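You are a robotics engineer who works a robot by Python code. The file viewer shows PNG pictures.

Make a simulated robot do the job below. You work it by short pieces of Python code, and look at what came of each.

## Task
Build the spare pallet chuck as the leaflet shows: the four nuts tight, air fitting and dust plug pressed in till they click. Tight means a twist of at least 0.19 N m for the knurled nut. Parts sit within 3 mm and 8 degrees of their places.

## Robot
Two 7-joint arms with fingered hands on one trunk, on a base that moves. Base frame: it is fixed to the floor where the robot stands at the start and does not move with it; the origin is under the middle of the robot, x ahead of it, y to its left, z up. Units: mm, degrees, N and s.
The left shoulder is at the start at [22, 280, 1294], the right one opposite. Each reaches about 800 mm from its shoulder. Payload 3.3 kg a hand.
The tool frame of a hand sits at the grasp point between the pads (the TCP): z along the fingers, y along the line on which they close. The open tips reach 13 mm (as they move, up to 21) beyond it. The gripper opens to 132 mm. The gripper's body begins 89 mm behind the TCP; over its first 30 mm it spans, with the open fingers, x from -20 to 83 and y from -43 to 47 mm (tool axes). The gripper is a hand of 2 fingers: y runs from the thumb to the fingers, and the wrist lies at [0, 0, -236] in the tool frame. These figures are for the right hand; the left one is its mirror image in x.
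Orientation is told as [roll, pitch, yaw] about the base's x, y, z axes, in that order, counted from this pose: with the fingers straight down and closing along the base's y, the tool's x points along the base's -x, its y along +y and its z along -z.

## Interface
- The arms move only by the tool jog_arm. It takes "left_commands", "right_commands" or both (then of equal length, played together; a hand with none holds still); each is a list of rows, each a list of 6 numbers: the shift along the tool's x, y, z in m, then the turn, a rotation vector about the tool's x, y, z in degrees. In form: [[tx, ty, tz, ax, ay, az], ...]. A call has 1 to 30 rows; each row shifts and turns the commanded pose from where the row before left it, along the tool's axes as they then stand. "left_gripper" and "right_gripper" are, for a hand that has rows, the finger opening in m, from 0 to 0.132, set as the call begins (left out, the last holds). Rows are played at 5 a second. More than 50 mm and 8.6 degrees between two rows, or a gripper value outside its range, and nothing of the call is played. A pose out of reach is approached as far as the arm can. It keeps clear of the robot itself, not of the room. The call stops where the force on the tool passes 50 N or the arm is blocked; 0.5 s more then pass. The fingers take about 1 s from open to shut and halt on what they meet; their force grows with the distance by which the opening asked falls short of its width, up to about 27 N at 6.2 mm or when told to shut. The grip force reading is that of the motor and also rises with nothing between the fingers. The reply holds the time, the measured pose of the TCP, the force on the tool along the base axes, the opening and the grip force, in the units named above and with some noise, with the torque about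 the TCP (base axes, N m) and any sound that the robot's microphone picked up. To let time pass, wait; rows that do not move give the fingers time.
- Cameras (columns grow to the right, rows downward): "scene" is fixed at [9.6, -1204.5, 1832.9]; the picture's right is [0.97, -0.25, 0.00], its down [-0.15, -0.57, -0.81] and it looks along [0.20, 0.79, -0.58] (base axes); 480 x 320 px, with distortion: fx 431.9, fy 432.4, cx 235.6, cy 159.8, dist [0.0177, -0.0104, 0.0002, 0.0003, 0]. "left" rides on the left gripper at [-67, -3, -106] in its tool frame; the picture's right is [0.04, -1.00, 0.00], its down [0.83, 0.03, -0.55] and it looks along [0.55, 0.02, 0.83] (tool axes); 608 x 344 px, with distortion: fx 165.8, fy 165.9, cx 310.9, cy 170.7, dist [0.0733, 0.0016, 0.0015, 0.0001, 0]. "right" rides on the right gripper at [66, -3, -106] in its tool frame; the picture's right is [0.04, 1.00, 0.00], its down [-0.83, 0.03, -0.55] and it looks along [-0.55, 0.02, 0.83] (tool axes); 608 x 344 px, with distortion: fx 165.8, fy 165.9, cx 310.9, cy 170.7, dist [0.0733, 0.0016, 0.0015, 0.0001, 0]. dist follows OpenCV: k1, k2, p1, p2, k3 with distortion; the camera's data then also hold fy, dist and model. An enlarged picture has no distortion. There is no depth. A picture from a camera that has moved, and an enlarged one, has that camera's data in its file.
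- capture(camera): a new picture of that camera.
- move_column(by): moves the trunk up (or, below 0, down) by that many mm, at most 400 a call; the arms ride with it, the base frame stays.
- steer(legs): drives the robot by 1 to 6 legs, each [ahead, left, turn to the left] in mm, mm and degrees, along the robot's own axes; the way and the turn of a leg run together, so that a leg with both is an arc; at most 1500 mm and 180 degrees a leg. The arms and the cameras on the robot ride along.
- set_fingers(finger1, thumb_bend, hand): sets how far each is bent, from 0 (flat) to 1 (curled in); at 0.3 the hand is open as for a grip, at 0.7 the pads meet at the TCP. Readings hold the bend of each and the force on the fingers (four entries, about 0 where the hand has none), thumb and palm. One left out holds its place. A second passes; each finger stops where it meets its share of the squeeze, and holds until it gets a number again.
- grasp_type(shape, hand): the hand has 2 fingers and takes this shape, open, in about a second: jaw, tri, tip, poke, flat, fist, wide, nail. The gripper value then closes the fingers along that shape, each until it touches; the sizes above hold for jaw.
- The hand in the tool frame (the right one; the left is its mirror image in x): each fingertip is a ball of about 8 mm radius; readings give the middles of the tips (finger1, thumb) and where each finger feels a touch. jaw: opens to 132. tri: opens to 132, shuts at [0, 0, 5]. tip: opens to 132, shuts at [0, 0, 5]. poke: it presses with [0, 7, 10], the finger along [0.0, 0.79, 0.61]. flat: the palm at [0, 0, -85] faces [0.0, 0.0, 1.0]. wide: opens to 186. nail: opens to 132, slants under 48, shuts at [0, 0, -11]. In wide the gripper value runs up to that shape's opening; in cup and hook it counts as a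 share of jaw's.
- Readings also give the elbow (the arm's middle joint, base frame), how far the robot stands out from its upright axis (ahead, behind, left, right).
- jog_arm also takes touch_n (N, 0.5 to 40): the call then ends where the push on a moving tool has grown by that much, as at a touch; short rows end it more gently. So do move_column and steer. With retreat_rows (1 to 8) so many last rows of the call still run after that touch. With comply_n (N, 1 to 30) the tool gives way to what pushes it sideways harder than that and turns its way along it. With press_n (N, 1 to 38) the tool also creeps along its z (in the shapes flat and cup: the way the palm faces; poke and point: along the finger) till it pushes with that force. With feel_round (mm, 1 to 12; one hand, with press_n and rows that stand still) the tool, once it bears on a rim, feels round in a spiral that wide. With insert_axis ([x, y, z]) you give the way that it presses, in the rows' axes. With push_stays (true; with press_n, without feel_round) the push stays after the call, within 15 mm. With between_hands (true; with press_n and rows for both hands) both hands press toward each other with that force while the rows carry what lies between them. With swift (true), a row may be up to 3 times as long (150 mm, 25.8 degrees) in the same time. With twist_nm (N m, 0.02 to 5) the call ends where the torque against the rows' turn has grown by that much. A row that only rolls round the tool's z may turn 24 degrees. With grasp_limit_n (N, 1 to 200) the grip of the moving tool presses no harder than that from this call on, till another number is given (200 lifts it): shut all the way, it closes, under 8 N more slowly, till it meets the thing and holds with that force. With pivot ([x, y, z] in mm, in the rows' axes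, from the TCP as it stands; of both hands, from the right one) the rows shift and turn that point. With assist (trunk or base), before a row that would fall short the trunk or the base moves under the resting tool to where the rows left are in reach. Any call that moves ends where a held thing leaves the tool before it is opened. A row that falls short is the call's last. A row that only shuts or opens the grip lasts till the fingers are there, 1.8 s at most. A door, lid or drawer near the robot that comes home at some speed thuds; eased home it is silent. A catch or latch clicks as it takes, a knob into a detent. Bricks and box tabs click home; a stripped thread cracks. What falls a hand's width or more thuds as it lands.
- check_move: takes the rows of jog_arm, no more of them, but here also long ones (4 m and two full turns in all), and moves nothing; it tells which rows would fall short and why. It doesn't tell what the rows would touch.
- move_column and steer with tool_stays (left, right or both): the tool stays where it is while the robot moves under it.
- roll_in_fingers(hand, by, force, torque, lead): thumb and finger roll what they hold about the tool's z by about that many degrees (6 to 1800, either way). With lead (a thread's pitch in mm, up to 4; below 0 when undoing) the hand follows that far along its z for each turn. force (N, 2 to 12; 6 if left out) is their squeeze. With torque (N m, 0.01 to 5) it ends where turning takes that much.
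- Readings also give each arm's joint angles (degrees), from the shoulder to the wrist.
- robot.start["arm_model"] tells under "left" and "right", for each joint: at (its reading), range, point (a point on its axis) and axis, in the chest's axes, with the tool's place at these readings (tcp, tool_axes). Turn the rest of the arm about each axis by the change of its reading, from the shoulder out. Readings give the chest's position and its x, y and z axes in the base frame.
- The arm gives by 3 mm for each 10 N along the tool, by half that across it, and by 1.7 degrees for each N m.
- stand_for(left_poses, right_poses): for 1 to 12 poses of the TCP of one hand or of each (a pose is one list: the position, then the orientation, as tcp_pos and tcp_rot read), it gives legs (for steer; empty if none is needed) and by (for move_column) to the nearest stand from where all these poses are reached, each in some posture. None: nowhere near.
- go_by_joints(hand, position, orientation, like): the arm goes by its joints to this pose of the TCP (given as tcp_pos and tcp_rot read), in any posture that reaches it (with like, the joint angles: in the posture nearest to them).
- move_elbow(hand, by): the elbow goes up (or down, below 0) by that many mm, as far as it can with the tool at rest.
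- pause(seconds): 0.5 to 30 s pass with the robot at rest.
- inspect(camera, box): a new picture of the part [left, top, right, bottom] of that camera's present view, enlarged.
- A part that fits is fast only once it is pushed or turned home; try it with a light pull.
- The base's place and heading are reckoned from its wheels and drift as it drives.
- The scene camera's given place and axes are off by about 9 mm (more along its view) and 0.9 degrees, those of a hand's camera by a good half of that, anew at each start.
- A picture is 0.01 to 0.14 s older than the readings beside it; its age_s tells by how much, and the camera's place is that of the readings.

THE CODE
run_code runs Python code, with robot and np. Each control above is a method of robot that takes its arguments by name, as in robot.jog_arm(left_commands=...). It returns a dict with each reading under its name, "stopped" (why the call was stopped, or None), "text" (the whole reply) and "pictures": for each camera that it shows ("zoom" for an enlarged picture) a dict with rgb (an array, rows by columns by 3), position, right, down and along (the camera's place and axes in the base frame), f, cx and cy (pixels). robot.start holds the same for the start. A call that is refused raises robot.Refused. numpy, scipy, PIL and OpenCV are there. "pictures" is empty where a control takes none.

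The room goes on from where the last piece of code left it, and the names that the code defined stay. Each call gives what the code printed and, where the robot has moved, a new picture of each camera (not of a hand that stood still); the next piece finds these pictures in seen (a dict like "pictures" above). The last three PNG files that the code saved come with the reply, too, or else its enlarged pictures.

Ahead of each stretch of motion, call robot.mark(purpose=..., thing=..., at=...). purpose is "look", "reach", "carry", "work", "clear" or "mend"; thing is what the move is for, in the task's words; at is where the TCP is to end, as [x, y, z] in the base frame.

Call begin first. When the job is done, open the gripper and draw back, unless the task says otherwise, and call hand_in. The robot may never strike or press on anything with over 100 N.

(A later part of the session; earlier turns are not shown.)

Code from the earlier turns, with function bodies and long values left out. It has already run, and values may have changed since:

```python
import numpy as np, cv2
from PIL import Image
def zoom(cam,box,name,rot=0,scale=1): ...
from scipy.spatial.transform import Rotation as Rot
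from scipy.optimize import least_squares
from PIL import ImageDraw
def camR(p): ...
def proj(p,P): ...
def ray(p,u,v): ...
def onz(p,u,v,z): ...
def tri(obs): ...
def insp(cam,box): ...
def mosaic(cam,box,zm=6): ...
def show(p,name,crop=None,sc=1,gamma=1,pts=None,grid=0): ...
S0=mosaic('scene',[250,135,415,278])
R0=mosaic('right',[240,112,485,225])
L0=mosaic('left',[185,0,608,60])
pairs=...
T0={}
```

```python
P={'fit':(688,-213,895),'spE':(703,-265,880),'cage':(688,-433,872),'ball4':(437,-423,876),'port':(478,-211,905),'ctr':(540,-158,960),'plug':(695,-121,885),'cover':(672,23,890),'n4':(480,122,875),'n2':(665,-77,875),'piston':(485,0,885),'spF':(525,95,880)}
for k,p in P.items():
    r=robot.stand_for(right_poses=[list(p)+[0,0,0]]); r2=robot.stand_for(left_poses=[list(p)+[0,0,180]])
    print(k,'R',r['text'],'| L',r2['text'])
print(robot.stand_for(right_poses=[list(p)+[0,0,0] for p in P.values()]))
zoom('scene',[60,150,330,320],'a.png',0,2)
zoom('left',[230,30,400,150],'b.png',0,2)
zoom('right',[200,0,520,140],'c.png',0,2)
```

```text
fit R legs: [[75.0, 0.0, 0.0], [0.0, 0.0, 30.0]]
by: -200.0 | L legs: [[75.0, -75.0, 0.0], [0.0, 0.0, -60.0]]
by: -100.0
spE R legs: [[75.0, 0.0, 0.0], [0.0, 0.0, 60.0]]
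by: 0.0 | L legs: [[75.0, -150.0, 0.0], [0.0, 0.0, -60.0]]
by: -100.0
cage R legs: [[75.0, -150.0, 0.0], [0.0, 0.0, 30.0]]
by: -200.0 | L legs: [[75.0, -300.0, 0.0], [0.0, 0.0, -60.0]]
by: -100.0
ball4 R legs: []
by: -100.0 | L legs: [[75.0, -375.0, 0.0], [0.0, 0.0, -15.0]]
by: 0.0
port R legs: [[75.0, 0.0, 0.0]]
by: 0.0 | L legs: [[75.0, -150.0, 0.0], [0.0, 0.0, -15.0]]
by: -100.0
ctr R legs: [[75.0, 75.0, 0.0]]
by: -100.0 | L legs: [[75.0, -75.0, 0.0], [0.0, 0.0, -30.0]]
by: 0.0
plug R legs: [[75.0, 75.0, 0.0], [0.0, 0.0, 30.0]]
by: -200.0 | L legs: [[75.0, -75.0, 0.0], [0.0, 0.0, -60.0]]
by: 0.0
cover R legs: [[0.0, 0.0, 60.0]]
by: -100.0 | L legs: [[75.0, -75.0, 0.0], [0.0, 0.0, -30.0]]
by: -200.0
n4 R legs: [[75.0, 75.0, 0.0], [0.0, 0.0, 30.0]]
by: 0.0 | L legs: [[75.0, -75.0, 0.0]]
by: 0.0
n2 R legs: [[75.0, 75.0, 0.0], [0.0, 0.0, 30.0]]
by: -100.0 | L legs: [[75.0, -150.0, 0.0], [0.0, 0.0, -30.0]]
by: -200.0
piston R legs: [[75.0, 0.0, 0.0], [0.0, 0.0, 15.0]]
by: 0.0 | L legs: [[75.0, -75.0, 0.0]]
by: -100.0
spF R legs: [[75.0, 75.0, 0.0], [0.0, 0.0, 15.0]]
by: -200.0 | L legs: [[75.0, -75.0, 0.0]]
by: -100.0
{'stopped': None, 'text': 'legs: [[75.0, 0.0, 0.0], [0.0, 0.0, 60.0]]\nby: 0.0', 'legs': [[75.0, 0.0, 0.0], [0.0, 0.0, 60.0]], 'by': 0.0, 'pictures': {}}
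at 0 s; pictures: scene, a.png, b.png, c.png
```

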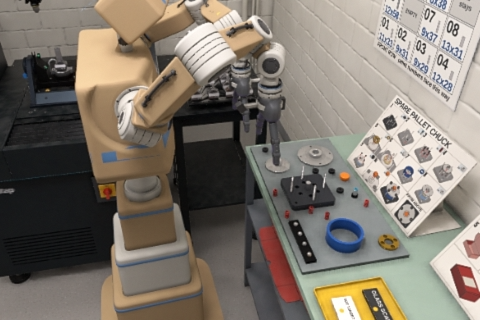

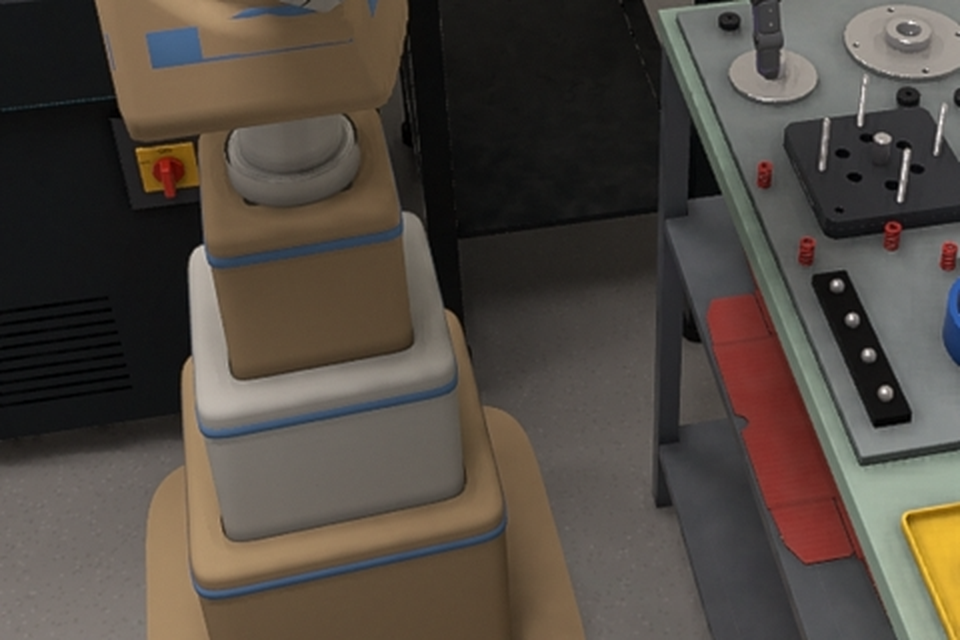

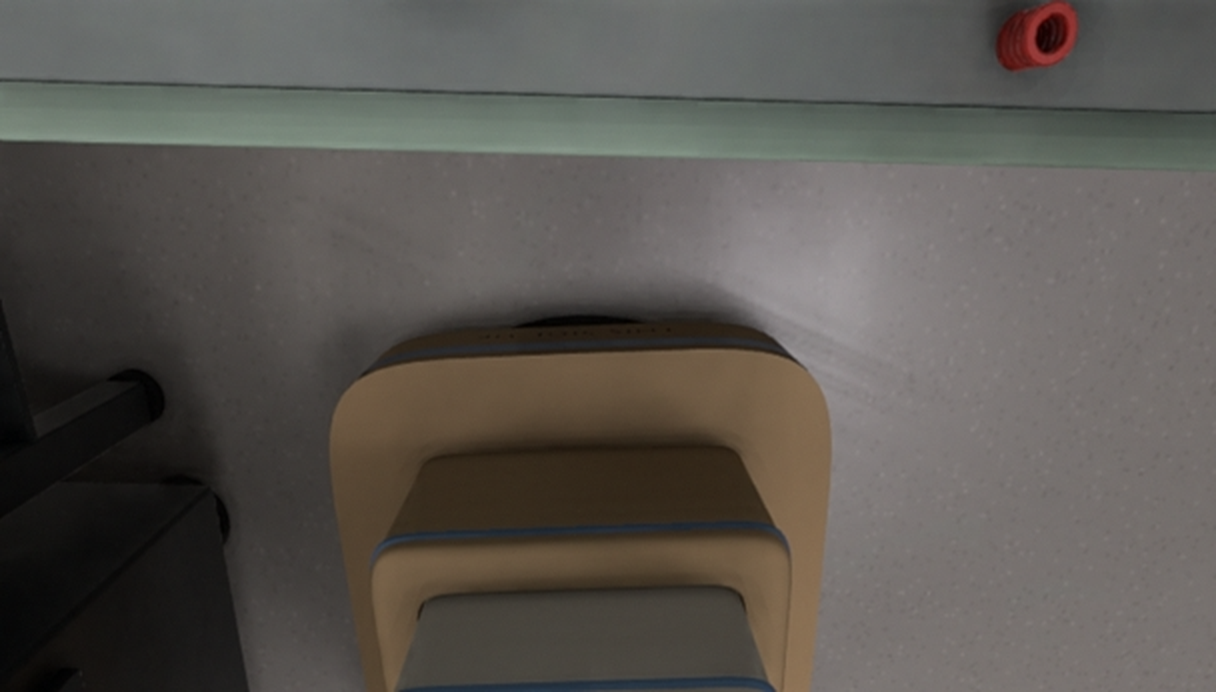

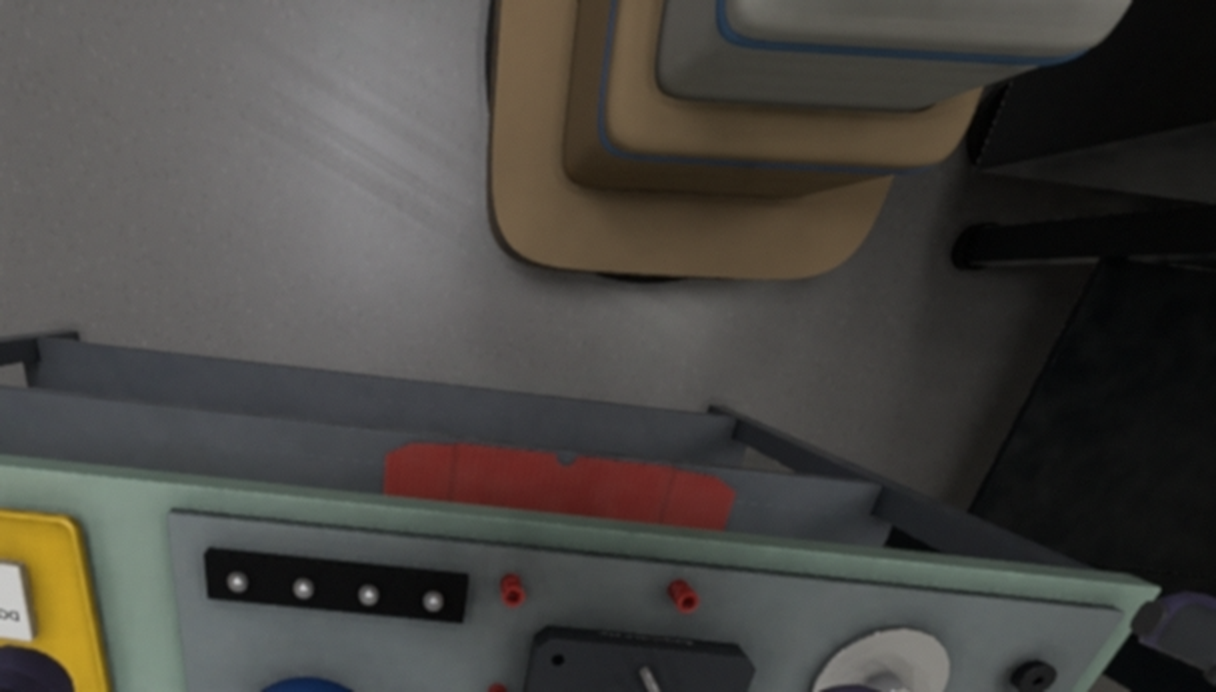

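```python
AM=robot.start['arm_model']
def fk(hand,q):
    m=AM[hand]; R=np.eye(3); t=np.zeros(3); pts=[]
    for i in range(7):
        a=np.array(m['axis'][i]);a=a/np.linalg.norm(a);p=np.array(m['point'][i])
        pts.append(R@p+t)
        Ri=Rot.from_rotvec(a*np.radians(q[i]-m['at'][i])).as_matrix()
        t=t+R@(p-Ri@p); R=R@Ri
    return R@np.array(m['tcp'])+t, R@np.array(m['tool_axes']).T, np.array(pts)
R0t=np.diag([-1.,1,-1])
def toolR(rpy): return Rot.from_euler('xyz',rpy,degrees=True).as_matrix()@R0t
p,Rm,pts=fk('right',AM['right']['at'])
print(np.linalg.norm(pts[3]-pts[1]),np.linalg.norm(pts[5]-pts[3]),np.linalg.norm(pts[5]-pts[1]))
q=list(AM['right']['at']);q[3]=2
p,Rm,pts=fk('right',q);print('max',np.linalg.norm(pts[5]-pts[1]))
sc=robot.start['pictures']['scene'];lf=robot.start['pictures']['left'];rt=robot.start['pictures']['right']
zl=insp('left',[230,30,400,150]); zr=insp('right',[200,0,520,140])
for z in (150,200,250,300):
    print(z,'front',onz(zl,580/2,350/2,z),'left',onz(zl,330/2,440/2,z),'right',onz(zl,830/2,440/2,z),'corner',onz(zl,350/2,385/2,z),'| R front',onz(zr,650/2,275/2,z),'right',onz(zr,492/2,150/2,z),onz(zr,512/2,250/2,z))
print('wheel',onz(zl,580/2,316/2,60),onz(zr,645/2,282/2,60))
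print('leg foot',onz(zr,712/2,408/2,0),onz(zr,75/2,335/2,0))
print('table edge',onz(zr,0,455/2,857),onz(zr,1158/2,590/2,857))
print('other table foot',onz(zl,150/2,390/2,0),onz(zr,960/2,248/2,0),'machine',onz(zl,215/2,500/2,0))
zoom('scene',[0,0,330,220],'a.png',0,2)
zoom('left',[0,20,290,344],'b.png',0,2)
```

```text
292.57997197347595 234.17674948636554 342.25760765832507
max 519.1652463019448
150 front [246.36  -4.22 150.  ] left [172.16 255.98 150.  ] right [ 150.99 -256.99  150.  ] corner [223.79 226.46 150.  ] | R front [255.69  -2.43 150.  ] right [ 130.28 -235.69  150.  ] [ 234.83 -199.24  150.  ]
200 front [254.08  -4.75 200.  ] left [183.34 243.29 200.  ] right [ 163.16 -245.7   200.  ] corner [232.56 215.15 200.  ] | R front [256.46 -15.43 200.  ] right [ 136.51 -238.52  200.  ] [ 236.5  -203.66  200.  ]
250 front [261.79  -5.28 250.  ] left [194.52 230.61 250.  ] right [ 175.33 -234.42  250.  ] corner [241.33 203.85 250.  ] | R front [257.22 -28.43 250.  ] right [ 142.74 -241.35  250.  ] [ 238.17 -208.08  250.  ]
300 front [269.51  -5.8  300.  ] left [205.7  217.93 300.  ] right [ 187.5  -223.14  300.  ] corner [250.1  192.55 300.  ] | R front [257.98 -41.43 300.  ] right [ 148.97 -244.18  300.  ] [ 239.85 -212.5   300.  ]
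wheel [265.06  -4.7   60.  ] [263.42  15.22  60.  ]
leg foot [440.78 185.83   0.  ] [ 373.42 -897.55    0.  ]
table edge [ 373.49 -565.33  857.  ] [430.89 200.52 857.  ]
other table foot [201.59 489.21   0.  ] [199.22 513.4    0.  ] machine [ 74.98 445.66   0.  ]
at 0 s; pictures: a.png, b.png
```

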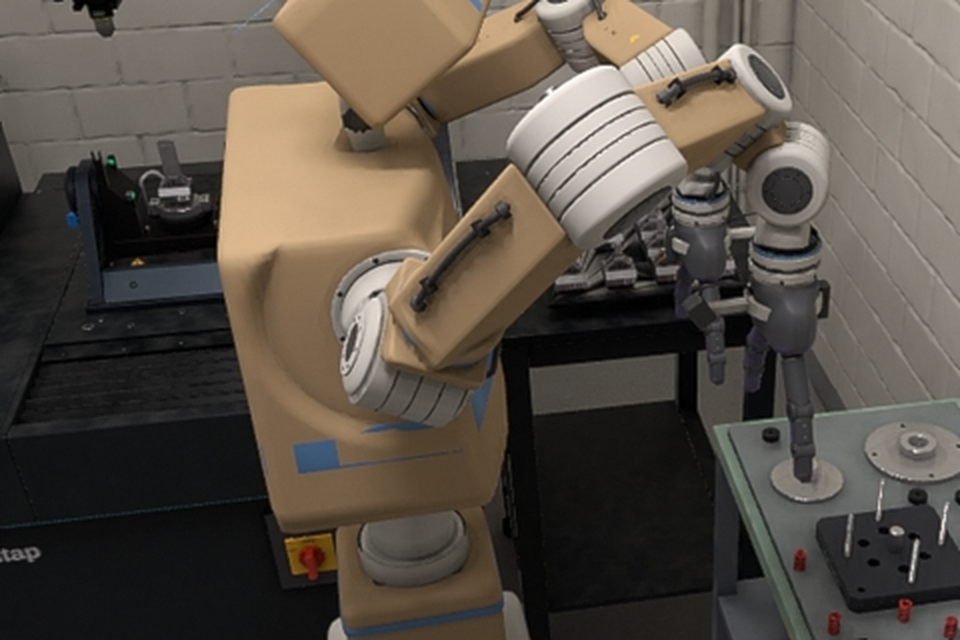

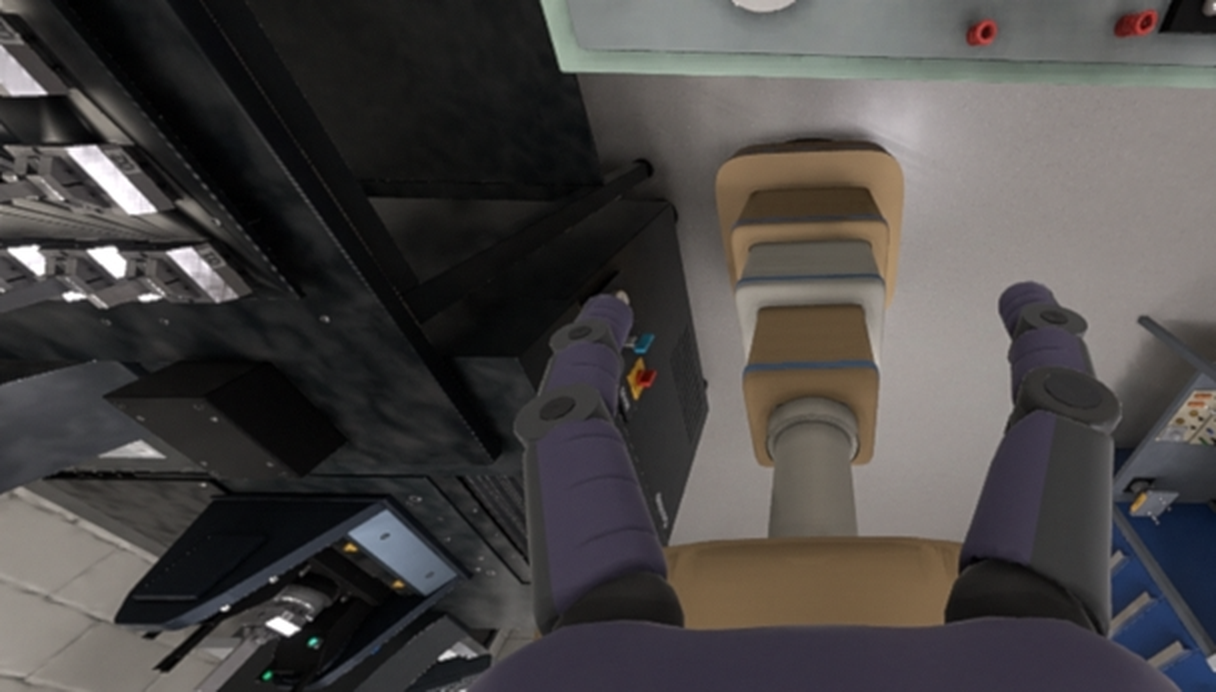

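```python
LIM=np.array(AM['right']['range'])
def chest_of(dx,dy,th,dz):
    Rz=Rot.from_euler('z',th,degrees=True).as_matrix()
    return np.array([dx,dy,1292+dz])+Rz@np.array([5.4,-2.4,0]), Rz
def ik(pos,Rt,ch,q0,w=1.0):
    c,Rc=ch; p=Rc.T@(np.array(pos)-c); Rr=Rc.T@Rt
    mid=LIM.mean(1);half=(LIM[:,1]-LIM[:,0])/2
    def f(q):
        a,B,_=fk('right',q)
        return np.r_[(a-p),Rot.from_matrix(B@Rr.T).as_rotvec()*300,w*((q-mid)/half)**5]
    s=least_squares(f,np.clip(q0,LIM[:,0]+.1,LIM[:,1]-.1),bounds=(LIM[:,0],LIM[:,1]),max_nfev=60)
    return s.x,np.linalg.norm(s.fun[:6]),np.min(np.minimum(s.x-LIM[:,0],LIM[:,1]-s.x))
TP={'fit':(688,-213,895),'spE':(703,-265,880),'cage':(688,-433,872),'ball4':(437,-423,876),'ball1u':(444,-296,990),'spA':(434,-133,880),'spAu':(434,-133,990),'ctr':(540,-158,1020),'cover':(672,23,890),'n4':(480,122,875),'n4u':(480,122,990)}
q00=np.array(AM['right']['at'])
for st in [(85,0,45,0),(85,-40,45,0),(85,-40,45,-50),(85,-60,55,0),(90,0,35,-50),(85,-40,45,50)]:
    ch=chest_of(*st); print(st,'shoulder',ch[0]+ch[1]@np.array([15.6,-278,1.4]))
    for k,p in TP.items():
        q,e,m=ik(p,toolR([0,0,0]),ch,q00)
        el=ch[0]+ch[1]@fk('right',q)[2][3]
        print('  ',k,np.round(q),round(e,1),round(m),np.round(el))
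```

```text
(85, 0, 45, 0) shoulder [ 298.12 -183.42 1293.4 ]
   fit [-52. 116.  -1.  92. -34.  14.  68.] 0.0 14 [ 567. -284. 1352.]
   spE [-54. 111.  -3.  84. -32.  18.  59.] 0.0 12 [ 562. -304. 1334.]
   cage [  1.  94. -55.  61. -41.  27.  27.] 0.0 43 [ 516. -379. 1292.]
   ball4 [  -2.  111. -109.  119.   20.   -7.   36.] 0.0 25 [ 493. -387. 1371.]
   ball1u [ -7. 138. -80. 144.  -0.  -3.  52.] 25.5 0 [ 470. -317. 1490.]
   spA [-66. 141.  -0. 144. -16. -32. 107.] 17.6 0 [ 582. -159. 1360.]
   spAu [-39. 147.  -6. 144. -21.  -3. 112.] 55.3 0 [ 535. -174. 1465.]
   ctr [ -9. 121.  -8. 140. -55.   7.  97.] 0.0 4 [ 511. -326. 1435.]
   cover [-66. 147.  16.  92. -27.  17. 101.] 33.7 0 [ 574. -123. 1371.]
   n4 [-66. 147.  36. 119. -36.  -1. 121.] 98.1 0 [ 570. -116. 1376.]
   n4u [-66. 147.  58. 117. -59.   9. 127.] 44.9 0 [ 566. -111. 1386.]
(85, -40, 45, 0) shoulder [ 298.12 -223.42 1293.4 ]
   fit [-57. 124.   2.  93. -30.  15.  76.] 0.0 9 [ 576. -287. 1358.]
   spE [-59. 118.  -1.  86. -28.  18.  68.] 0.0 7 [ 573. -311. 1342.]
   cage [ -3.  95. -47.  69. -43.  21.  31.] 0.0 41 [ 519. -416. 1299.]
   ball4 [-16. 111. -93. 126.  20. -14.  39.] 0.0 18 [ 512. -409. 1368.]
   ball1u [-17. 139. -65. 144.  -0.  -3.  64.] 41.6 0 [ 497. -323. 1484.]
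   spA [-66. 147.   8. 142. -21. -27. 118.] 23.5 0 [ 575. -166. 1369.]
   spAu [-45. 147.  14. 144. -33.  -2. 126.] 42.2 0 [ 543. -194. 1451.]
   ctr [-24. 122.  10. 138. -57.   8. 105.] 0.0 6 [ 533. -332. 1430.]
   cover [-66. 147.  21.  92. -30.  16. 102.] 54.1 0 [ 573. -161. 1372.]
   n4 [-66. 147.  38. 116. -36.   1. 121.] 121.5 0 [ 570. -155. 1377.]
   n4u [-66. 147.  59. 114. -57.  10. 125.] 71.0 0 [ 566. -151. 1386.]
(85, -40, 45, -50) shoulder [ 298.12 -223.42 1243.4 ]
   fit [-44. 120.   3.  97. -44.  16.  72.] 0.0 22 [ 562. -316. 1329.]
   spE [-42. 114.  -2.  90. -43.  18.  62.] 0.0 24 [ 557. -341. 1312.]
   cage [  6. 103. -54.  76. -45.  23.  34.] 0.0 39 [ 511. -419. 1290.]
   ball4 [-19. 121. -97. 133.  25.  -9.  37.] 0.0 11 [ 511. -384. 1364.]
   ball1u [  4. 147. -64. 144. -17.  13.  65.] 50.7 0 [ 422. -354. 1474.]
   spA [-62. 147.  16. 144. -32. -21. 127.] 18.7 0 [ 570. -167. 1337.]
   spAu [-30. 147.  14. 144. -35.  14. 126.] 51.1 0 [ 509. -228. 1446.]
   ctr [-12. 125.  10. 139. -60.  19. 106.] 0.0 5 [ 508. -345. 1407.]
   cover [-66. 147.  29.  87. -41.  21.  98.] 26.3 0 [ 572. -158. 1324.]
   n4 [-66. 147.  46. 116. -45.   4. 123.] 95.5 0 [ 568. -153. 1330.]
   n4u [-66. 147.  69. 113. -68.  14. 125.] 59.8 0 [ 564. -150. 1340.]
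(85, -60, 55, 0) shoulder [ 326.74 -203.63 1293.4 ]
   fit [-21. 100. -17.  99. -51.   4.  66.] 0.0 33 [ 586. -335. 1325.]
   spE [ -6. 100. -39.  92. -44.   8.  57.] 0.0 40 [ 579. -350. 1322.]
   cage [ -2. 105. -84.  80.  -5.  25.  55.] 0.0 42 [ 566. -366. 1340.]
   ball4 [ -28.  101. -105.  125.   45.  -16.   36.] 0.0 19 [ 569. -365. 1322.]
   ball1u [  3. 135. -95. 144.  -0.  -3.  52.] 51.7 0 [ 504. -344. 1480.]
   spA [-66. 141.  -1. 144. -15. -31. 117.] 29.0 0 [ 602. -130. 1360.]
   spAu [-42. 147.  -1. 144. -23.  -3. 125.] 67.5 0 [ 562. -144. 1456.]
   ctr [-17. 147. -30. 144. -18.   4. 104.] 5.6 0 [ 519. -226. 1513.]
   cover [-66. 147.   9.  91. -21.  18. 110.] 16.2 0 [ 589.  -99. 1369.]
   n4 [-66. 147.  33. 116. -35.   0. 128.] 86.5 0 [ 584.  -90. 1376.]
   n4u [-66. 147.  57. 114. -60.  10. 133.] 31.9 0 [ 579.  -86. 1385.]
(90, 0, 35, -50) shoulder [ 268.03 -217.65 1243.4 ]
   fit [-57. 131.  12.  88. -39.  23.  70.] 0.0 9 [ 539. -290. 1328.]
   spE [-59. 129.   5.  81. -32.  27.  65.] 0.0 7 [ 538. -303. 1317.]
   cage [-51. 113. -11.  67. -31.  34.  41.] 0.0 15 [ 506. -381. 1291.]
   ball4 [ 27. 123. -93. 128. -25.  -5.  36.] 0.0 16 [ 364. -467. 1363.]
   ball1u [ -3. 147. -49. 144. -19.  11.  68.] 27.5 0 [ 392. -346. 1475.]
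   spA [-62. 147.  22. 144. -37. -20. 121.] 3.1 0 [ 544. -207. 1339.]
   spAu [-32. 147.  20. 144. -38.  13. 120.] 33.2 0 [ 480. -253. 1442.]
   ctr [-25. 128.  23. 132. -62.  20.  98.] 0.0 12 [ 481. -342. 1402.]
   cover [-66. 147.  36.  90. -43.  18.  92.] 59.7 0 [ 548. -198. 1327.]
   n4 [-66. 147.  49. 118. -44.   3. 116.] 119.7 0 [ 546. -195. 1331.]
   n4u [-66. 147.  71. 116. -65.  13. 119.] 84.8 0 [ 543. -192. 1341.]
(85, -40, 45, 50) shoulder [ 298.12 -223.42 1343.4 ]
   fit [-66. 127.  -1.  91. -17.  12.  80.] 15.2 0 [ 584. -267. 1390.]
   spE [-66. 119.  -2.  86. -19.  14.  71.] 22.1 0 [ 577. -307. 1375.]
   cage [ 10.  84. -55.  57. -48.  17.  22.] 0.0 36 [ 519. -409. 1295.]
   ball4 [-16. 101. -89. 118.  16. -17.  40.] 0.0 26 [ 510. -424. 1370.]
   ball1u [-27. 127. -58. 144.  -0. -19.  64.] 22.9 0 [ 531. -340. 1476.]
   spA [-66. 147.   1. 137. -12. -23. 110.] 63.7 0 [ 576. -169. 1418.]
   spAu [-59. 147.  16. 144. -32. -18. 127.] 23.5 0 [ 566. -170. 1448.]
   ctr [-38. 121.  12. 135. -52.  -2. 103.] 0.0 9 [ 555. -315. 1450.]
   cover [-66. 147.  15.  95. -22.  12. 104.] 88.9 0 [ 574. -163. 1420.]
   n4 [-66. 147.  31. 117. -29.  -1. 118.] 152.8 0 [ 571. -157. 1425.]
   n4u [-66. 147.  49. 115. -47.   5. 123.] 88.9 0 [ 568. -152. 1432.]
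at 0 s; pictures: none, as the robot has not moved
```

```python
seedsA=[np.array([90,20,-80,90,-60,20,60.]),np.array([60,50,-60,100,-40,0,60.]),np.array([120,10,-110,90,-40,20,90.])]
def best(p,Rt,ch,seeds=seedsA):
    rs=[ik(p,Rt,ch,s) for s in seeds]
    return min(rs,key=lambda r:(r[1]>2,r[1] if r[1]>2 else -r[2]))
for st in [(85,0,45,0),(85,0,45,-60),(90,30,40,-60),(75,0,60,0),(100,60,30,-80)]:
    ch=chest_of(*st); print(st,'shoulder',ch[0]+ch[1]@np.array([15.6,-278,1.4]))
    for k,p in TP.items():
        q,e,m=best(p,toolR([0,0,0]),ch)
        el=ch[0]+ch[1]@fk('right',q)[2][3]
        print('  ',k,np.round(q),round(e,1),round(m),np.round(el))
```

```text
(85, 0, 45, 0) shoulder [ 298.12 -183.42 1293.4 ]
   fit [  82.   81. -104.   86.  -68.    0.   50.] 0.0 16 [ 548. -335. 1277.]
   spE [ 70.  84. -96.  77. -64.   4.  39.] 0.0 20 [ 540. -347. 1271.]
   cage [ 14.  93. -65.  60. -44.  26.  24.] 0.0 40 [ 514. -381. 1288.]
   ball4 [-18. 109. -99. 119.  27.  -8.  38.] 0.0 25 [ 511. -372. 1361.]
   ball1u [ -7. 138. -80. 144.  -0.  -3.  52.] 25.5 0 [ 470. -317. 1490.]
   spA [  97.   57. -147.  144.  -51.  -36.  117.] 1.3 0 [ 587. -227. 1290.]
   spAu [ 129.   63. -147.  144.  -64.    0.  116.] 57.7 0 [ 567. -272. 1367.]
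   ctr [ -9. 121.  -8. 140. -55.   7.  97.] 0.0 4 [ 511. -326. 1435.]
   cover [  88.   42. -114.   72.  -65.    7.   77.] 0.0 19 [ 587. -142. 1276.]
   n4 [  88.   21. -115.   96.  -64.   -4.  119.] 0.0 20 [ 553.  -41. 1270.]
   n4u [ 109.   22. -118.  108.  -65.   11.  129.] 0.0 19 [ 548.  -53. 1374.]
(85, 0, 45, -60) shoulder [ 298.12 -183.42 1233.4 ]
   fit [ 108.   84. -119.   91.  -79.    2.   52.] 0.0 5 [ 542. -345. 1239.]
   spE [  93.   88. -106.   81.  -78.    2.   39.] 0.0 6 [ 531. -360. 1228.]
   cage [ 19. 102. -65.  68. -50.  27.  24.] 0.0 34 [ 503. -389. 1272.]
   ball4 [   3.  124. -111.  127.   14.   -1.   32.] 0.0 17 [ 465. -377. 1375.]
   ball1u [ 29. 147. -72. 144. -38.  15.  56.] 35.4 0 [ 353. -385. 1439.]
   spA [ 113.   61. -147.  144.  -57.  -17.  116.] 37.5 0 [ 580. -252. 1272.]
   spAu [-19. 147.  -5. 144. -29.  18. 113.] 65.8 0 [ 485. -223. 1455.]
   ctr [  4. 126.  -6. 141. -60.  21.  98.] 0.0 3 [ 477. -340. 1404.]
   cover [ 100.   43. -121.   79.  -68.   12.   81.] 0.0 16 [ 587. -150. 1262.]
   n4 [  99.   21. -118.  103.  -65.    3.  125.] 0.0 19 [ 554.  -45. 1266.]
   n4u [ 120.   22. -119.  110.  -65.   21.  130.] 0.0 19 [ 534.  -67. 1362.]
(90, 30, 40, -60) shoulder [ 286.32 -171.3  1233.4 ]
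   fit [ 109.   78. -122.   87.  -76.    5.   48.] 0.0 8 [ 531. -331. 1247.]
   spE [ 101.   81. -117.   76.  -75.    6.   35.] 0.0 9 [ 524. -343. 1235.]
   cage [ 75.  89. -96.  46. -74.  14.  -1.] 0.0 10 [ 498. -373. 1222.]
   ball4 [  16.  127. -106.  123.   -4.    2.   30.] 0.0 20 [ 406. -395. 1379.]
   ball1u [ 22. 147. -68. 144. -33.  14.  55.] 22.0 0 [ 343. -360. 1450.]
   spA [ 114.   63. -147.  144.  -58.  -17.  110.] 32.5 0 [ 559. -271. 1273.]
   spAu [-18. 147.  -6. 144. -29.  17. 107.] 59.8 0 [ 467. -229. 1456.]
   ctr [ -0. 126.  -2. 138. -61.  21.  93.] 0.0 6 [ 461. -335. 1402.]
   cover [ 100.   39. -121.   77.  -68.   13.   78.] 0.0 16 [ 576. -145. 1262.]
   n4 [  99.   19. -117.  104.  -64.    3.  124.] 0.0 20 [ 549.  -46. 1267.]
   n4u [ 120.   20. -118.  111.  -64.   20.  129.] 0.0 20 [ 527.  -68. 1364.]
(75, 0, 60, 0) shoulder [ 328.33 -122.01 1293.4 ]
   fit [ 23. 107. -76.  98. -38.  10.  58.] 0.0 40 [ 568. -280. 1351.]
   spE [ 48. 106. -99.  86. -40.  13.  46.] 0.0 41 [ 557. -302. 1325.]
   cage [ -28.   91. -102.   53.   47.   29.   87.] 0.0 37 [ 573. -282. 1276.]
   ball4 [  64.  145. -147.  110.  -17.    2.   13.] 0.0 0 [ 373. -400. 1372.]
   ball1u [  20.  143. -124.  144.    1.   -4.   33.] 6.8 0 [ 450. -296. 1495.]
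   spA [-66. 112. -19. 144.  -5. -43.  85.] 19.8 0 [ 617. -169. 1311.]
   spAu [-25. 136. -56. 144.  -0.  -4.  84.] 83.2 0 [ 566. -147. 1462.]
   ctr [ -7. 147. -64. 144.  -7.   4.  81.] 8.0 0 [ 504. -177. 1521.]
   cover [  86.   71. -110.   92.  -67.   -2.   81.] 0.0 17 [ 619. -152. 1276.]
   n4 [  86.   43. -115.  114.  -65.  -13.  129.] 0.0 19 [ 599.  -13. 1267.]
   n4u [ 113.   43. -122.  127.  -68.    4.  140.] 0.0 16 [ 594.  -27. 1369.]
(100, 60, 30, -80) shoulder [ 258.39 -172.33 1213.4 ]
   fit [ 109.   62. -126.   78.  -73.   13.   45.] 0.0 11 [ 515. -308. 1250.]
   spE [ 104.   64. -124.   66.  -73.   14.   33.] 0.0 11 [ 512. -317. 1235.]
   cage [  93.   67. -128.   28.  -73.   31.   -4.] 0.0 11 [ 506. -328. 1204.]
   ball4 [ 42. 127. -90. 120. -43.   5.  26.] 0.0 20 [ 296. -440. 1325.]
   ball1u [ 15. 147. -49. 144. -34.  17.  59.] 4.5 0 [ 311. -346. 1443.]
   spA [ 121.   53. -147.  144.  -56.  -10.  108.] 21.5 0 [ 519. -281. 1290.]
   spAu [-17. 147.   7. 144. -35.  22. 106.] 38.4 0 [ 420. -259. 1441.]
   ctr [-15. 128.  16. 130. -63.  26.  87.] 0.0 14 [ 434. -329. 1388.]
   cover [ 101.   26. -123.   68.  -68.   20.   73.] 0.0 16 [ 545. -130. 1254.]
   n4 [ 103.   11. -117.  101.  -63.    8.  119.] 0.0 21 [ 522.  -57. 1265.]
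   n4u [ 122.   12. -117.  106.  -63.   26.  122.] 0.0 21 [ 494.  -78. 1359.]
at 0 s; pictures: none, as the robot has not moved
```

```python
for q in ([30,20,0,80,0,80,0],[30,20,0,80,0,-80,0],[40,30,-40,90,-40,50,0]):
    p,Rm,pts=fk('right',q);print(q,p,Rm[:,2],Rm[:,0],pts[3],pts[5])
seedsB=[np.array([30,20,-10,80,-10,-80,60.]),np.array([40,30,-40,90,-40,-50,60.]),np.array([0,40,-40,120,-40,-70,60.]),np.array([90,20,-80,90,-60,-20,60.])]
for st in [(85,0,45,0),(85,-20,45,-40),(90,0,40,-40)]:
    ch=chest_of(*st); print(st,'shoulder',ch[0]+ch[1]@np.array([15.6,-278,1.4]))
    for k,p in TP.items():
        q,e,m=best(p,toolR([0,0,0]),ch,seedsB)
        el=ch[0]+ch[1]@fk('right',q)[2][3]
        print('  ',k,np.round(q),round(e,1),round(m),np.round(el))
```

```text
[30, 20, 0, 80, 0, 80, 0] [ 402.43 -327.16   70.29] [-0.15  0.32  0.93] [ 0.17  0.94 -0.3 ] [ 177.7  -378.03 -220.73] [ 437.48 -403.52 -150.6 ]
[30, 20, 0, 80, 0, -80, 0] [ 549.14 -484.58 -342.45] [ 0.47 -0.34 -0.81] [ 0.17  0.94 -0.3 ] [ 177.7  -378.03 -220.73] [ 437.48 -403.52 -150.6 ]
[40, 30, -40, 90, -40, 50, 0] [372.69 -31.56 -93.14] [-0.14  0.93  0.34] [-0.7   0.15 -0.7 ] [ 200.79 -408.22 -184.01] [ 405.48 -251.77 -172.39]
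(85, 0, 45, 0) shoulder [ 298.12 -183.42 1293.4 ]
   fit [  82.   81. -104.   86.  -68.    0.   50.] 0.0 16 [ 548. -335. 1277.]
   spE [ 70.  84. -96.  77. -64.   4.  39.] 0.0 20 [ 540. -347. 1271.]
   cage [ -0.  94. -55.  61. -41.  27.  27.] 0.0 43 [ 516. -378. 1292.]
   ball4 [-21. 109. -98. 119.  28.  -8.  38.] 0.0 25 [ 514. -370. 1359.]
   ball1u [ -7. 138. -80. 144.  -0.  -3.  52.] 25.5 0 [ 470. -317. 1490.]
   spA [ -30.   27.  -10.  144.   44. -115.  -64.] 1.0 0 [ 312. -347. 1051.]
   spAu [ 129.   63. -147.  144.  -64.    0.  116.] 57.7 0 [ 567. -272. 1367.]
   ctr [ -9. 121.  -8. 140. -55.   7.  97.] 0.0 4 [ 511. -326. 1435.]
   cover [  88.   42. -114.   72.  -65.    7.   77.] 0.0 19 [ 587. -142. 1276.]
   n4 [  88.   21. -115.   96.  -64.   -4.  119.] 0.0 20 [ 553.  -41. 1270.]
   n4u [ 109.   22. -118.  108.  -65.   11.  129.] 0.0 19 [ 548.  -53. 1374.]
(85, -20, 45, -40) shoulder [ 298.12 -203.42 1253.4 ]
   fit [-43. 117.   1.  96. -43.  15.  68.] 0.0 23 [ 560. -308. 1331.]
   spE [-42. 111.  -3.  88. -44.  17.  58.] 0.0 24 [ 554. -333. 1313.]
   cage [  1. 103. -55.  72. -40.  27.  33.] 0.0 44 [ 513. -397. 1295.]
   ball4 [-21. 118. -98. 128.  29.  -7.  37.] 0.0 16 [ 515. -369. 1359.]
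   ball1u [  0. 147. -73. 144.  -9.   9.  58.] 41.9 0 [ 431. -327. 1483.]
   spA [ 107.   52. -147.  144.  -52.  -24.  123.] 21.4 0 [ 588. -224. 1288.]
   spAu [-29. 147.   5. 144. -31.  11. 120.] 57.8 0 [ 510. -213. 1455.]
   ctr [ -7. 124.   1. 140. -59.  16. 102.] 0.0 4 [ 501. -340. 1415.]
   cover [  96.   39. -119.   73.  -67.   12.   81.] 0.0 17 [ 585. -147. 1266.]
   n4 [  95.   18. -117.   96.  -64.    3.  122.] 0.0 20 [ 546.  -48. 1266.]
   n4u [ 116.   18. -119.  104.  -65.   19.  129.] 0.0 19 [ 531.  -66. 1364.]
(90, 0, 40, -40) shoulder [ 286.32 -201.3  1253.4 ]
   fit [ 101.   73. -118.   86.  -72.    4.   53.] 0.0 12 [ 544. -340. 1261.]
   spE [  94.   77. -114.   77.  -71.    5.   41.] 0.0 13 [ 535. -356. 1249.]
   cage [-28.  99. -18.  65. -50.  26.  25.] 0.0 34 [ 504. -396. 1275.]
   ball4 [  38.  127. -109.  126.  -23.   -5.   30.] 0.0 18 [ 368. -458. 1367.]
   ball1u [ -2. 147. -65. 144. -11.   9.  60.] 33.3 0 [ 417. -327. 1483.]
   spA [ 108.   49. -147.  144.  -52.  -23.  120.] 15.0 0 [ 574. -234. 1295.]
   spAu [-30. 147.   8. 144. -32.  11. 117.] 50.4 0 [ 499. -225. 1453.]
   ctr [-14. 125.   9. 137. -60.  17.  99.] 0.0 7 [ 491. -339. 1411.]
   cover [  95.   33. -119.   69.  -67.   13.   78.] 0.0 17 [ 573. -142. 1264.]
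   n4 [  95.   14. -117.   94.  -64.    3.  120.] 0.0 20 [ 537.  -51. 1267.]
   n4u [ 115.   15. -118.  103.  -64.   20.  126.] 0.0 20 [ 522.  -68. 1365.]
at 0 s; pictures: none, as the robot has not moved
```

```python
AX=np.array(AM['right']['axis']);AX/=np.linalg.norm(AX,axis=1)[:,None];PT=np.array(AM['right']['point']);AT=np.array(AM['right']['at'])
def skew(a): return np.array([[0,-a[2],a[1]],[a[2],0,-a[0]],[-a[1],a[0],0]])
KK=[skew(a) for a in AX];KK2=[k@k for k in KK];TCP0=np.array(AM['right']['tcp']);TA=np.array(AM['right']['tool_axes']).T
def fkj(q):
    R=np.eye(3);t=np.zeros(3);ps=[];ax=[]
    for i in range(7):
        ps.append(R@PT[i]+t);ax.append(R@AX[i]);a=np.radians(q[i]-AT[i])
        Ri=np.eye(3)+np.sin(a)*KK[i]+(1-np.cos(a))*KK2[i];t=t+R@(PT[i]-Ri@PT[i]);R=R@Ri
    p=R@TCP0+t;ps=np.array(ps);ax=np.array(ax)
    return p,R@TA,ps,np.vstack([np.cross(ax,p-ps).T,ax.T*300])
def ik5(pos,Rt,ch,q0,j5):
    c,Rc=ch;p=Rc.T@(np.array(pos)-c);Rr=Rc.T@Rt;q=np.array(q0,float);q[4]=j5;idx=[0,1,2,3,5,6]
    for it in range(40):
        a,B,ps,J=fkj(q);e=np.r_[p-a,cv2.Rodrigues(Rr@B.T)[0].ravel()*300]
        if np.linalg.norm(e)<.5: return q,c+Rc@ps[3]
        Jr=J[:,idx];d=np.linalg.solve(Jr.T@Jr+25*np.eye(6),Jr.T@e);d=np.degrees(d);d*=min(1,20/np.abs(d).max());q[idx]+=d
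    return None,None
def sweep(p,Rt,ch):
    out=[];q=np.array([30,30,-10,80,0,-80,-60.])
    for j5 in range(20,-85,-10):
        r,el=ik5(p,Rt,ch,q,j5)
        if r is None: continue
        q=r;m=np.min(np.minimum(r-LIM[:,0],LIM[:,1]-r));out.append((m,r.copy(),el))
    return out
TP.update(spB=(435,-245,880),spBu=(450,-235,980),ctr0=(540,-158,900),ring=(565,-380,900),plug=(695,-121,885),spF=(525,95,880))
for st in [(55,-20,45,0),(55,-20,45,60),(70,0,35,0),(20,-80,50,0)]:
    ch=chest_of(*st); print(st,'shoulder',ch[0]+ch[1]@np.array([15.6,-278,1.4]))
    for k,p in TP.items():
        o=sweep(p,toolR([0,0,0]),ch)
        if not o: print('  ',k,'none');continue
        b=max(o,key=lambda a:a[0]);print('  ',k,np.round(b[1]),round(b[0]),np.round(b[2]),'ok j5',[int(a[1][4]) for a in o if a[0]>3])
```

```text
(55, -20, 45, 0) shoulder [ 268.12 -203.42 1293.4 ]
   fit [  20.   20.   43.   85.    0. -114.  -91.] 1 [ 430. -207. 1050.] ok j5 []
   spE [  20.   24.   49.   77.    0. -108.  -98.] 7 [ 441. -228. 1059.] ok j5 [20, 10, 0, -10, -20, -30, -40, -50, -60]
   cage [ 12.  48.  79.  43. -60. -94. -68.] 21 [ 464. -340. 1124.] ok j5 [20, 10, 0, -10, -20, -30, -40, -50, -60, -70]
   ball4 [  -0.    0.   97.  120.    0. -120. -142.] -5 [ 287. -227. 1002.] ok j5 []
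   ball1u [  65.   13.  126.  151.  -80. -143. -130.] -28 [ 503.  -91. 1159.] ok j5 []
   spA [  -5.  -26.   45.  138.  -30. -119.  -67.] -4 [ 188. -129. 1022.] ok j5 []
   spAu [  62.  -34.  110.  156.  -80. -139.  -85.] -24 [ 326.   53. 1165.] ok j5 []
   ctr [  17.   12.   34.  133.    0. -153.  -80.] -38 [ 394. -182. 1030.] ok j5 []
   cover [  36.    9.   13.   70.    0. -106.  -61.] 9 [ 440. -107. 1077.] ok j5 [20, 10, 0, -10, -20, -30, -40, -50, -60, -70, -80]
   n4 [  20.   -4.  -11.   92.    0. -113.  -33.] 2 [ 339.  -94. 1031.] ok j5 []
   n4u [  31.   -6.  -10.  103.    0. -134.  -33.] -19 [ 364.  -56. 1059.] ok j5 []
   spB [  50.  -12.  134.  140.  -80. -118. -106.] -3 [ 388.  -28. 1092.] ok j5 []
   spBu [  65.   -5.  125.  154.  -80. -138. -115.] -23 [ 451.  -20. 1157.] ok j5 []
   ctr0 [   2.    1.   35.  123.    0. -125.  -80.] -10 [ 308. -197. 1004.] ok j5 []
   ring [   4.   14.   75.  107.    0. -122. -121.] -7 [ 356. -255. 1019.] ok j5 []
   plug [  26.   16.   30.   79.    0. -110.  -79.] 5 [ 437. -171. 1057.] ok j5 [20, 10, 0, -10, -20, -30, -40]
   spF [  22.   -2.   -4.   91.    0. -114.  -41.] 1 [ 357. -100. 1034.] ok j5 []
(55, -20, 45, 60) shoulder [ 268.12 -203.42 1353.4 ]
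   fit [  18.   18.   43.   77.    0. -102.  -91.] 13 [ 419. -207. 1103.] ok j5 [20, 10, 0, -10, -20, -30, -40, -50, -60, -70, -80]
   spE [ 21.  32.  56.  53. -60. -92. -47.] 23 [ 461. -257. 1140.] ok j5 [20, 10, 0, -10, -20, -30, -40, -50, -60, -70]
   cage [  8.  47.  69.  35. -40. -79. -81.] 33 [ 457. -340. 1177.] ok j5 [20, 10, 0, -10, -20, -30, -40, -50]
   ball4 [   0.   -3.   97.  110.    0. -107. -142.] 8 [ 275. -213. 1061.] ok j5 [20, 10, 0, -10, -20, -30, -40, -50, -60]
   ball1u [  57.    6.  135.  143.  -80. -131. -123.] -16 [ 468.  -79. 1179.] ok j5 []
   spA [ -22.   -8.   20.  128.    0. -105.  -67.] 10 [ 188. -237. 1074.] ok j5 [20, 10, 0, -10, -20]
   spAu [  50.  -36.  110.  148.  -80. -127.  -77.] -13 [ 293.   35. 1186.] ok j5 []
   ctr [   8.    6.   35.  129.    0. -139.  -80.] -24 [ 345. -191. 1072.] ok j5 []
   cover [ 40.  15.  17.  47. -50. -89. -17.] 26 [ 469. -121. 1157.] ok j5 [20, 10, 0, -10, -20, -30, -40, -50, -60, -70]
   n4 [  18.   -4.  -11.   83.    0. -101.  -33.] 14 [ 333. -104. 1086.] ok j5 [20, 10, 0, -10, -20, -30, -40, -50, -60, -70, -80]
   n4u [  24.   -5.  -11.   99.    0. -124.  -33.] -9 [ 349.  -79. 1101.] ok j5 []
   spB [ -22.  -14.   42.  129.   20. -105. -108.] 9 [ 171. -229. 1079.] ok j5 [20, 10, -80]
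   spBu [  56.  -10.  129.  145.  -80. -126. -107.] -11 [ 411.  -19. 1177.] ok j5 []
   ctr0 [  -2.   -2.   35.  115.    0. -112.  -80.] 3 [ 284. -201. 1061.] ok j5 []
   ring [   3.   10.   75.   99.    0. -110. -121.] 5 [ 339. -246. 1073.] ok j5 [20, 10, 0, -10, -20, -30, -40]
   plug [ 29.  21.  40.  57. -60. -95. -30.] 20 [ 461. -185. 1134.] ok j5 [20, 10, 0, -10, -20, -30, -40, -50, -60, -70, -80]
   spF [  19.   -2.   -4.   82.    0. -102.  -41.] 13 [ 350. -109. 1089.] ok j5 [20, 10, 0, -10, -20, -30, -40, -50, -60, -70, -80]
(70, 0, 35, 0) shoulder [ 248.03 -217.65 1293.4 ]
   fit [  27.   17.   30.   79.    0. -111.  -89.] 4 [ 427. -216. 1062.] ok j5 [20, 10, 0, -10, -20, -30]
   spE [  28.   22.   35.   70.    0. -106.  -96.] 9 [ 438. -237. 1072.] ok j5 [20, 10, 0, -10, -20, -30, -40, -50, -60, -70, -80]
   cage [ 26.  50.  52.  32. -60. -85. -62.] 24 [ 460. -361. 1151.] ok j5 [20, 10, 0, -10, -20, -30, -40, -50, -60]
   ball4 [  -0.    1.   82.  119.    0. -120. -137.] -5 [ 270. -241. 1003.] ok j5 []
   ball1u [  64.   -1.  116.  147.  -80. -145. -120.] -30 [ 470.  -85. 1157.] ok j5 []
   spA [ -14.   -3.   10.  134.    0. -121.  -65.] -6 [ 210. -235. 1004.] ok j5 []
   spAu [  55.  -42.   94.  149.  -80. -144.  -76.] -29 [ 304.   36. 1158.] ok j5 []
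   ctr [  21.    9.   22.  127.    0. -150.  -78.] -35 [ 386. -190. 1037.] ok j5 []
   cover [ 51.   8.  13.  41. -60. -96. -10.] 19 [ 474. -118. 1137.] ok j5 [20, 10, 0, -10, -20, -30, -40, -50, -60, -70]
   n4 [  24.   -9.  -19.   86.    0. -111.  -34.] 4 [ 333.  -94. 1042.] ok j5 [20, 10, 0, -10, -20, -30]
   n4u [  33.  -12.  -17.   96.    0. -131.  -34.] -16 [ 355.  -61. 1071.] ok j5 []
   spB [ -13.  -12.   42.  137.    0. -120.  -98.] -5 [ 191. -209. 1007.] ok j5 []
   spBu [  62.  -18.  112.  149.  -80. -141. -105.] -26 [ 416.  -24. 1152.] ok j5 []
   ctr0 [   6.    2.   23.  118.    0. -125.  -78.] -10 [ 307. -206. 1007.] ok j5 []
   ring [   8.   15.   61.  104.    0. -121. -117.] -6 [ 347. -268. 1023.] ok j5 []
   plug [  33.   13.   19.   71.    0. -106.  -78.] 9 [ 435. -177. 1072.] ok j5 [20, 10, 0, -10, -20, -30, -40, -50, -60, -70, -80]
   spF [  26.   -6.  -12.   84.    0. -111.  -42.] 4 [ 352. -100. 1046.] ok j5 [20, 10, 0, -10, -20]
(20, -80, 50, 0) shoulder [ 248.3  -244.15 1293.4 ]
   fit [  23.   22.   41.   79.    0. -111.  -86.] 4 [ 427. -231. 1062.] ok j5 [20, 10, 0, -10, -20, -30]
   spE [  23.   27.   47.   71.    0. -106.  -93.] 9 [ 437. -253. 1070.] ok j5 [20, 10, 0, -10, -20, -30, -40, -50, -60, -70, -80]
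   cage [ 12.  48.  78.  43. -60. -94. -62.] 21 [ 456. -362. 1124.] ok j5 [20, 10, 0, -10, -20, -30, -40, -50, -60, -70]
   ball4 [  -0.   -3.   93.  123.    0. -120. -133.] -5 [ 258. -253. 1001.] ok j5 []
   ball1u [  65.    6.  122.  150.  -80. -144. -116.] -29 [ 452.  -83. 1159.] ok j5 []
   spA [ -11.   -4.   19.  132.    0. -121.  -59.] -6 [ 224. -259. 1002.] ok j5 []
   spAu [  58.  -34.   96.  146.  -80. -146.  -66.] -31 [ 280.   12. 1156.] ok j5 []
   ctr [  20.   13.   31.  126.    0. -150.  -74.] -35 [ 386. -203. 1039.] ok j5 []
   cover [ 58.  23.   6.  25. -60. -82.  -3.] 23 [ 493. -133. 1177.] ok j5 [20, 10, 0, -10, -20, -30, -40, -50, -60]
   n4 [  29.   -4.   -7.   78.    0. -108.  -32.] 7 [ 339. -101. 1055.] ok j5 [20, 10, 0, -10, -20, -30, -40, -50, -60]
   n4u [  38.   -5.   -6.   89.    0. -128.  -32.] -13 [ 357.  -72. 1084.] ok j5 []
   spB [ -12.  -13.   49.  137.    0. -120.  -90.] -5 [ 188. -244. 1007.] ok j5 []
   spBu [  63.  -11.  116.  149.  -80. -141.  -98.] -26 [ 389.  -30. 1152.] ok j5 []
   ctr0 [   6.    4.   33.  117.    0. -124.  -74.] -9 [ 312. -225. 1008.] ok j5 []
   ring [   4.   14.   73.  107.    0. -122. -113.] -7 [ 341. -284. 1019.] ok j5 []
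   plug [  41.   24.   45.   50.  -70. -105.  -19.] 10 [ 473. -193. 1113.] ok j5 [20, 10, 0, -10, -20, -30, -40, -50, -60, -70, -80]
   spF [  31.   -0.   -1.   78.    0. -108.  -39.] 7 [ 358. -110. 1058.] ok j5 [20, 10, 0, -10, -20, -30, -40, -50]
at 0 s; pictures: none, as the robot has not moved
```

```python
def pose_of(r,hand='right'): return np.array(r[hand+'_tcp_pos'],float),toolR(r[hand+'_tcp_rot'])
def row(p0,R0_,p1,R1_): return list(R0_.T@(p1-p0)/1000)+list(np.degrees(Rot.from_matrix(R0_.T@R1_).as_rotvec()))
def chk(path,st=(0,0,0,0),start=None):
    p,R=start if start else pose_of(robot.start)
    Rz=Rot.from_euler('z',st[2],degrees=True).as_matrix();rows=[]
    for q in path:
        p1=Rz.T@(np.array(q[:3],float)-[st[0],st[1],st[3]]);R1=Rz.T@toolR([0,0,q[3]])
        rows.append(row(p,R,p1,R1));p,R=p1,R1
    return robot.check_move(right_commands=rows)['text']
def pick(n,yaw=0,up=980): 
    x,y,z=n; return [(x,y,up,yaw),(x,y,z,yaw),(x,y,up,yaw),(540,-158,up+10,yaw),(540,-158,900,yaw),(540,-158,up+10,yaw)]
items=dict(fit=(688,-213,895),spE=(703,-265,880),spB=(435,-245,880),spA=(434,-133,880),spF=(525,95,880),piston=(485,0,885),cage=(688,-433,872),ball4=(437,-423,876),ball1=(444,-296,876),cover=(672,23,890),n4=(480,122,875),plug=(695,-121,885))
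for st in [(55,-20,45,0),(55,-20,45,-70)]:
    print(st)
    for k,n in items.items():
        print('  ',k,chk([(540,-158,1020,0)]+pick(n),st)[:300].replace('\n',' | '))
```

```text
(55, -20, 45, 0)
   fit every row is in reach | right fingertips at the last pose, as now bent (base frame): [[297.0, -388.0, 987.0], [193.0, -493.0, 987.0]]
   spE every row is in reach | right fingertips at the last pose, as now bent (base frame): [[297.0, -388.0, 987.0], [193.0, -493.0, 987.0]]
   spB right hand would fall short: row 2, 3, 4, 5 (row 2: joint 4 at its end (1 is at the shoulder); short by 80.0 mm and 0.0 degrees; another posture of the arm reaches the last pose; with assist the robot looks for a place from which the rows are in reach) | right fingertips at the last pose, as now bent 
   spA right hand would fall short: row 2, 3, 4, 5 (row 2: joint 4 at its end (1 is at the shoulder); short by 56.0 mm and 0.0 degrees; another posture of the arm reaches the last pose; with assist the robot looks for a place from which the rows are in reach) | right fingertips at the last pose, as now bent 
   spF right hand would fall short: row 2, 3, 4 (row 2: joint 1, 2 at its end (1 is at the shoulder); short by 41.0 mm and 0.0 degrees; another posture of the arm reaches the last pose; with assist the robot looks for a place from which the rows are in reach) | right fingertips at the last pose, as now bent 
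   piston right hand would fall short: row 3 (row 3: joint 1, 2 at its end (1 is at the shoulder); short by 41.0 mm and 0.0 degrees; another posture of the arm reaches the last pose; with assist the robot looks for a place from which the rows are in reach) | right fingertips at the last pose, as now bent (base 
   cage every row is in reach | right fingertips at the last pose, as now bent (base frame): [[297.0, -388.0, 987.0], [193.0, -493.0, 987.0]]
   ball4 every row is in reach | right fingertips at the last pose, as now bent (base frame): [[297.0, -388.0, 987.0], [193.0, -493.0, 987.0]]
   ball1 right hand would fall short: row 2, 3, 4, 5 (row 2: joint 4 at its end (1 is at the shoulder); short by 82.0 mm and 0.0 degrees; another posture of the arm reaches the last pose; with assist the robot looks for a place from which the rows are in reach) | right fingertips at the last pose, as now bent 
   cover right hand would fall short: row 2, 3, 4 (row 2: joint 1, 2 at its end (1 is at the shoulder); short by 7.0 mm and 0.0 degrees; another posture of the arm reaches the last pose; with assist the robot looks for a place from which the rows are in reach) | right fingertips at the last pose, as now bent (
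   n4 right hand would fall short: row 2, 3, 4, 5 (row 2: joint 1, 2 at its end (1 is at the shoulder); short by 73.0 mm and 0.0 degrees; another posture of the arm reaches the last pose; with assist the robot looks for a place from which the rows are in reach) | right fingertips at the last pose, as now be
   plug right hand would fall short: row 3 (row 3: joint 1 at its end (1 is at the shoulder); short by 12.0 mm and 0.0 degrees; another posture of the arm reaches the last pose; with assist the robot looks for a place from which the rows are in reach) | right fingertips at the last pose, as now bent (base fra
(55, -20, 45, -70)
   fit every row is in reach | right fingertips at the last pose, as now bent (base frame): [[297.0, -388.0, 1057.0], [193.0, -493.0, 1057.0]]
   spE every row is in reach | right fingertips at the last pose, as now bent (base frame): [[297.0, -388.0, 1057.0], [193.0, -493.0, 1057.0]]
   spB right hand would fall short: row 2, 3, 4, 5 (row 2: joint 4 at its end (1 is at the shoulder); short by 87.0 mm and 0.0 degrees; another posture of the arm reaches the last pose; with assist the robot looks for a place from which the rows are in reach) | right fingertips at the last pose, as now bent 
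   spA right hand would fall short: row 2, 3, 4, 5 (row 2: joint 4 at its end (1 is at the shoulder); short by 64.0 mm and 0.0 degrees; another posture of the arm reaches the last pose; with assist the robot looks for a place from which the rows are in reach) | right fingertips at the last pose, as now bent 
   spF right hand would fall short: row 2, 3, 4 (row 2: joint 1, 2 at its end (1 is at the shoulder); short by 21.0 mm and 0.0 degrees; another posture of the arm reaches the last pose; with assist the robot looks for a place from which the rows are in reach) | right fingertips at the last pose, as now bent 
   piston every row is in reach | right fingertips at the last pose, as now bent (base frame): [[297.0, -388.0, 1057.0], [193.0, -493.0, 1057.0]]
   cage every row is in reach | right fingertips at the last pose, as now bent (base frame): [[297.0, -388.0, 1057.0], [193.0, -493.0, 1057.0]]
   ball4 every row is in reach | right fingertips at the last pose, as now bent (base frame): [[297.0, -388.0, 1057.0], [193.0, -493.0, 1057.0]]
   ball1 right hand would fall short: row 2, 3, 4, 5 (row 2: joint 2, 4 at its end (1 is at the shoulder); short by 92.0 mm and 0.0 degrees; another posture of the arm reaches the last pose; with assist the robot looks for a place from which the rows are in reach) | right fingertips at the last pose, as now be
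   cover right hand would fall short: row 3 (row 3: joint 1, 2 at its end (1 is at the shoulder); short by 34.0 mm and 0.0 degrees; another posture of the arm reaches the last pose; with assist the robot looks for a place from which the rows are in reach) | right fingertips at the last pose, as now bent (base 
   n4 right hand would fall short: row 2, 3, 4, 5 (row 2: joint 1, 2 at its end (1 is at the shoulder); short by 54.0 mm and 0.0 degrees; another posture of the arm reaches the last pose; with assist the robot looks for a place from which the rows are in reach) | right fingertips at the last pose, as now be
   plug every row is in reach | right fingertips at the last pose, as now bent (base frame): [[297.0, -388.0, 1057.0], [193.0, -493.0, 1057.0]]
at 0 s; pictures: scene
```

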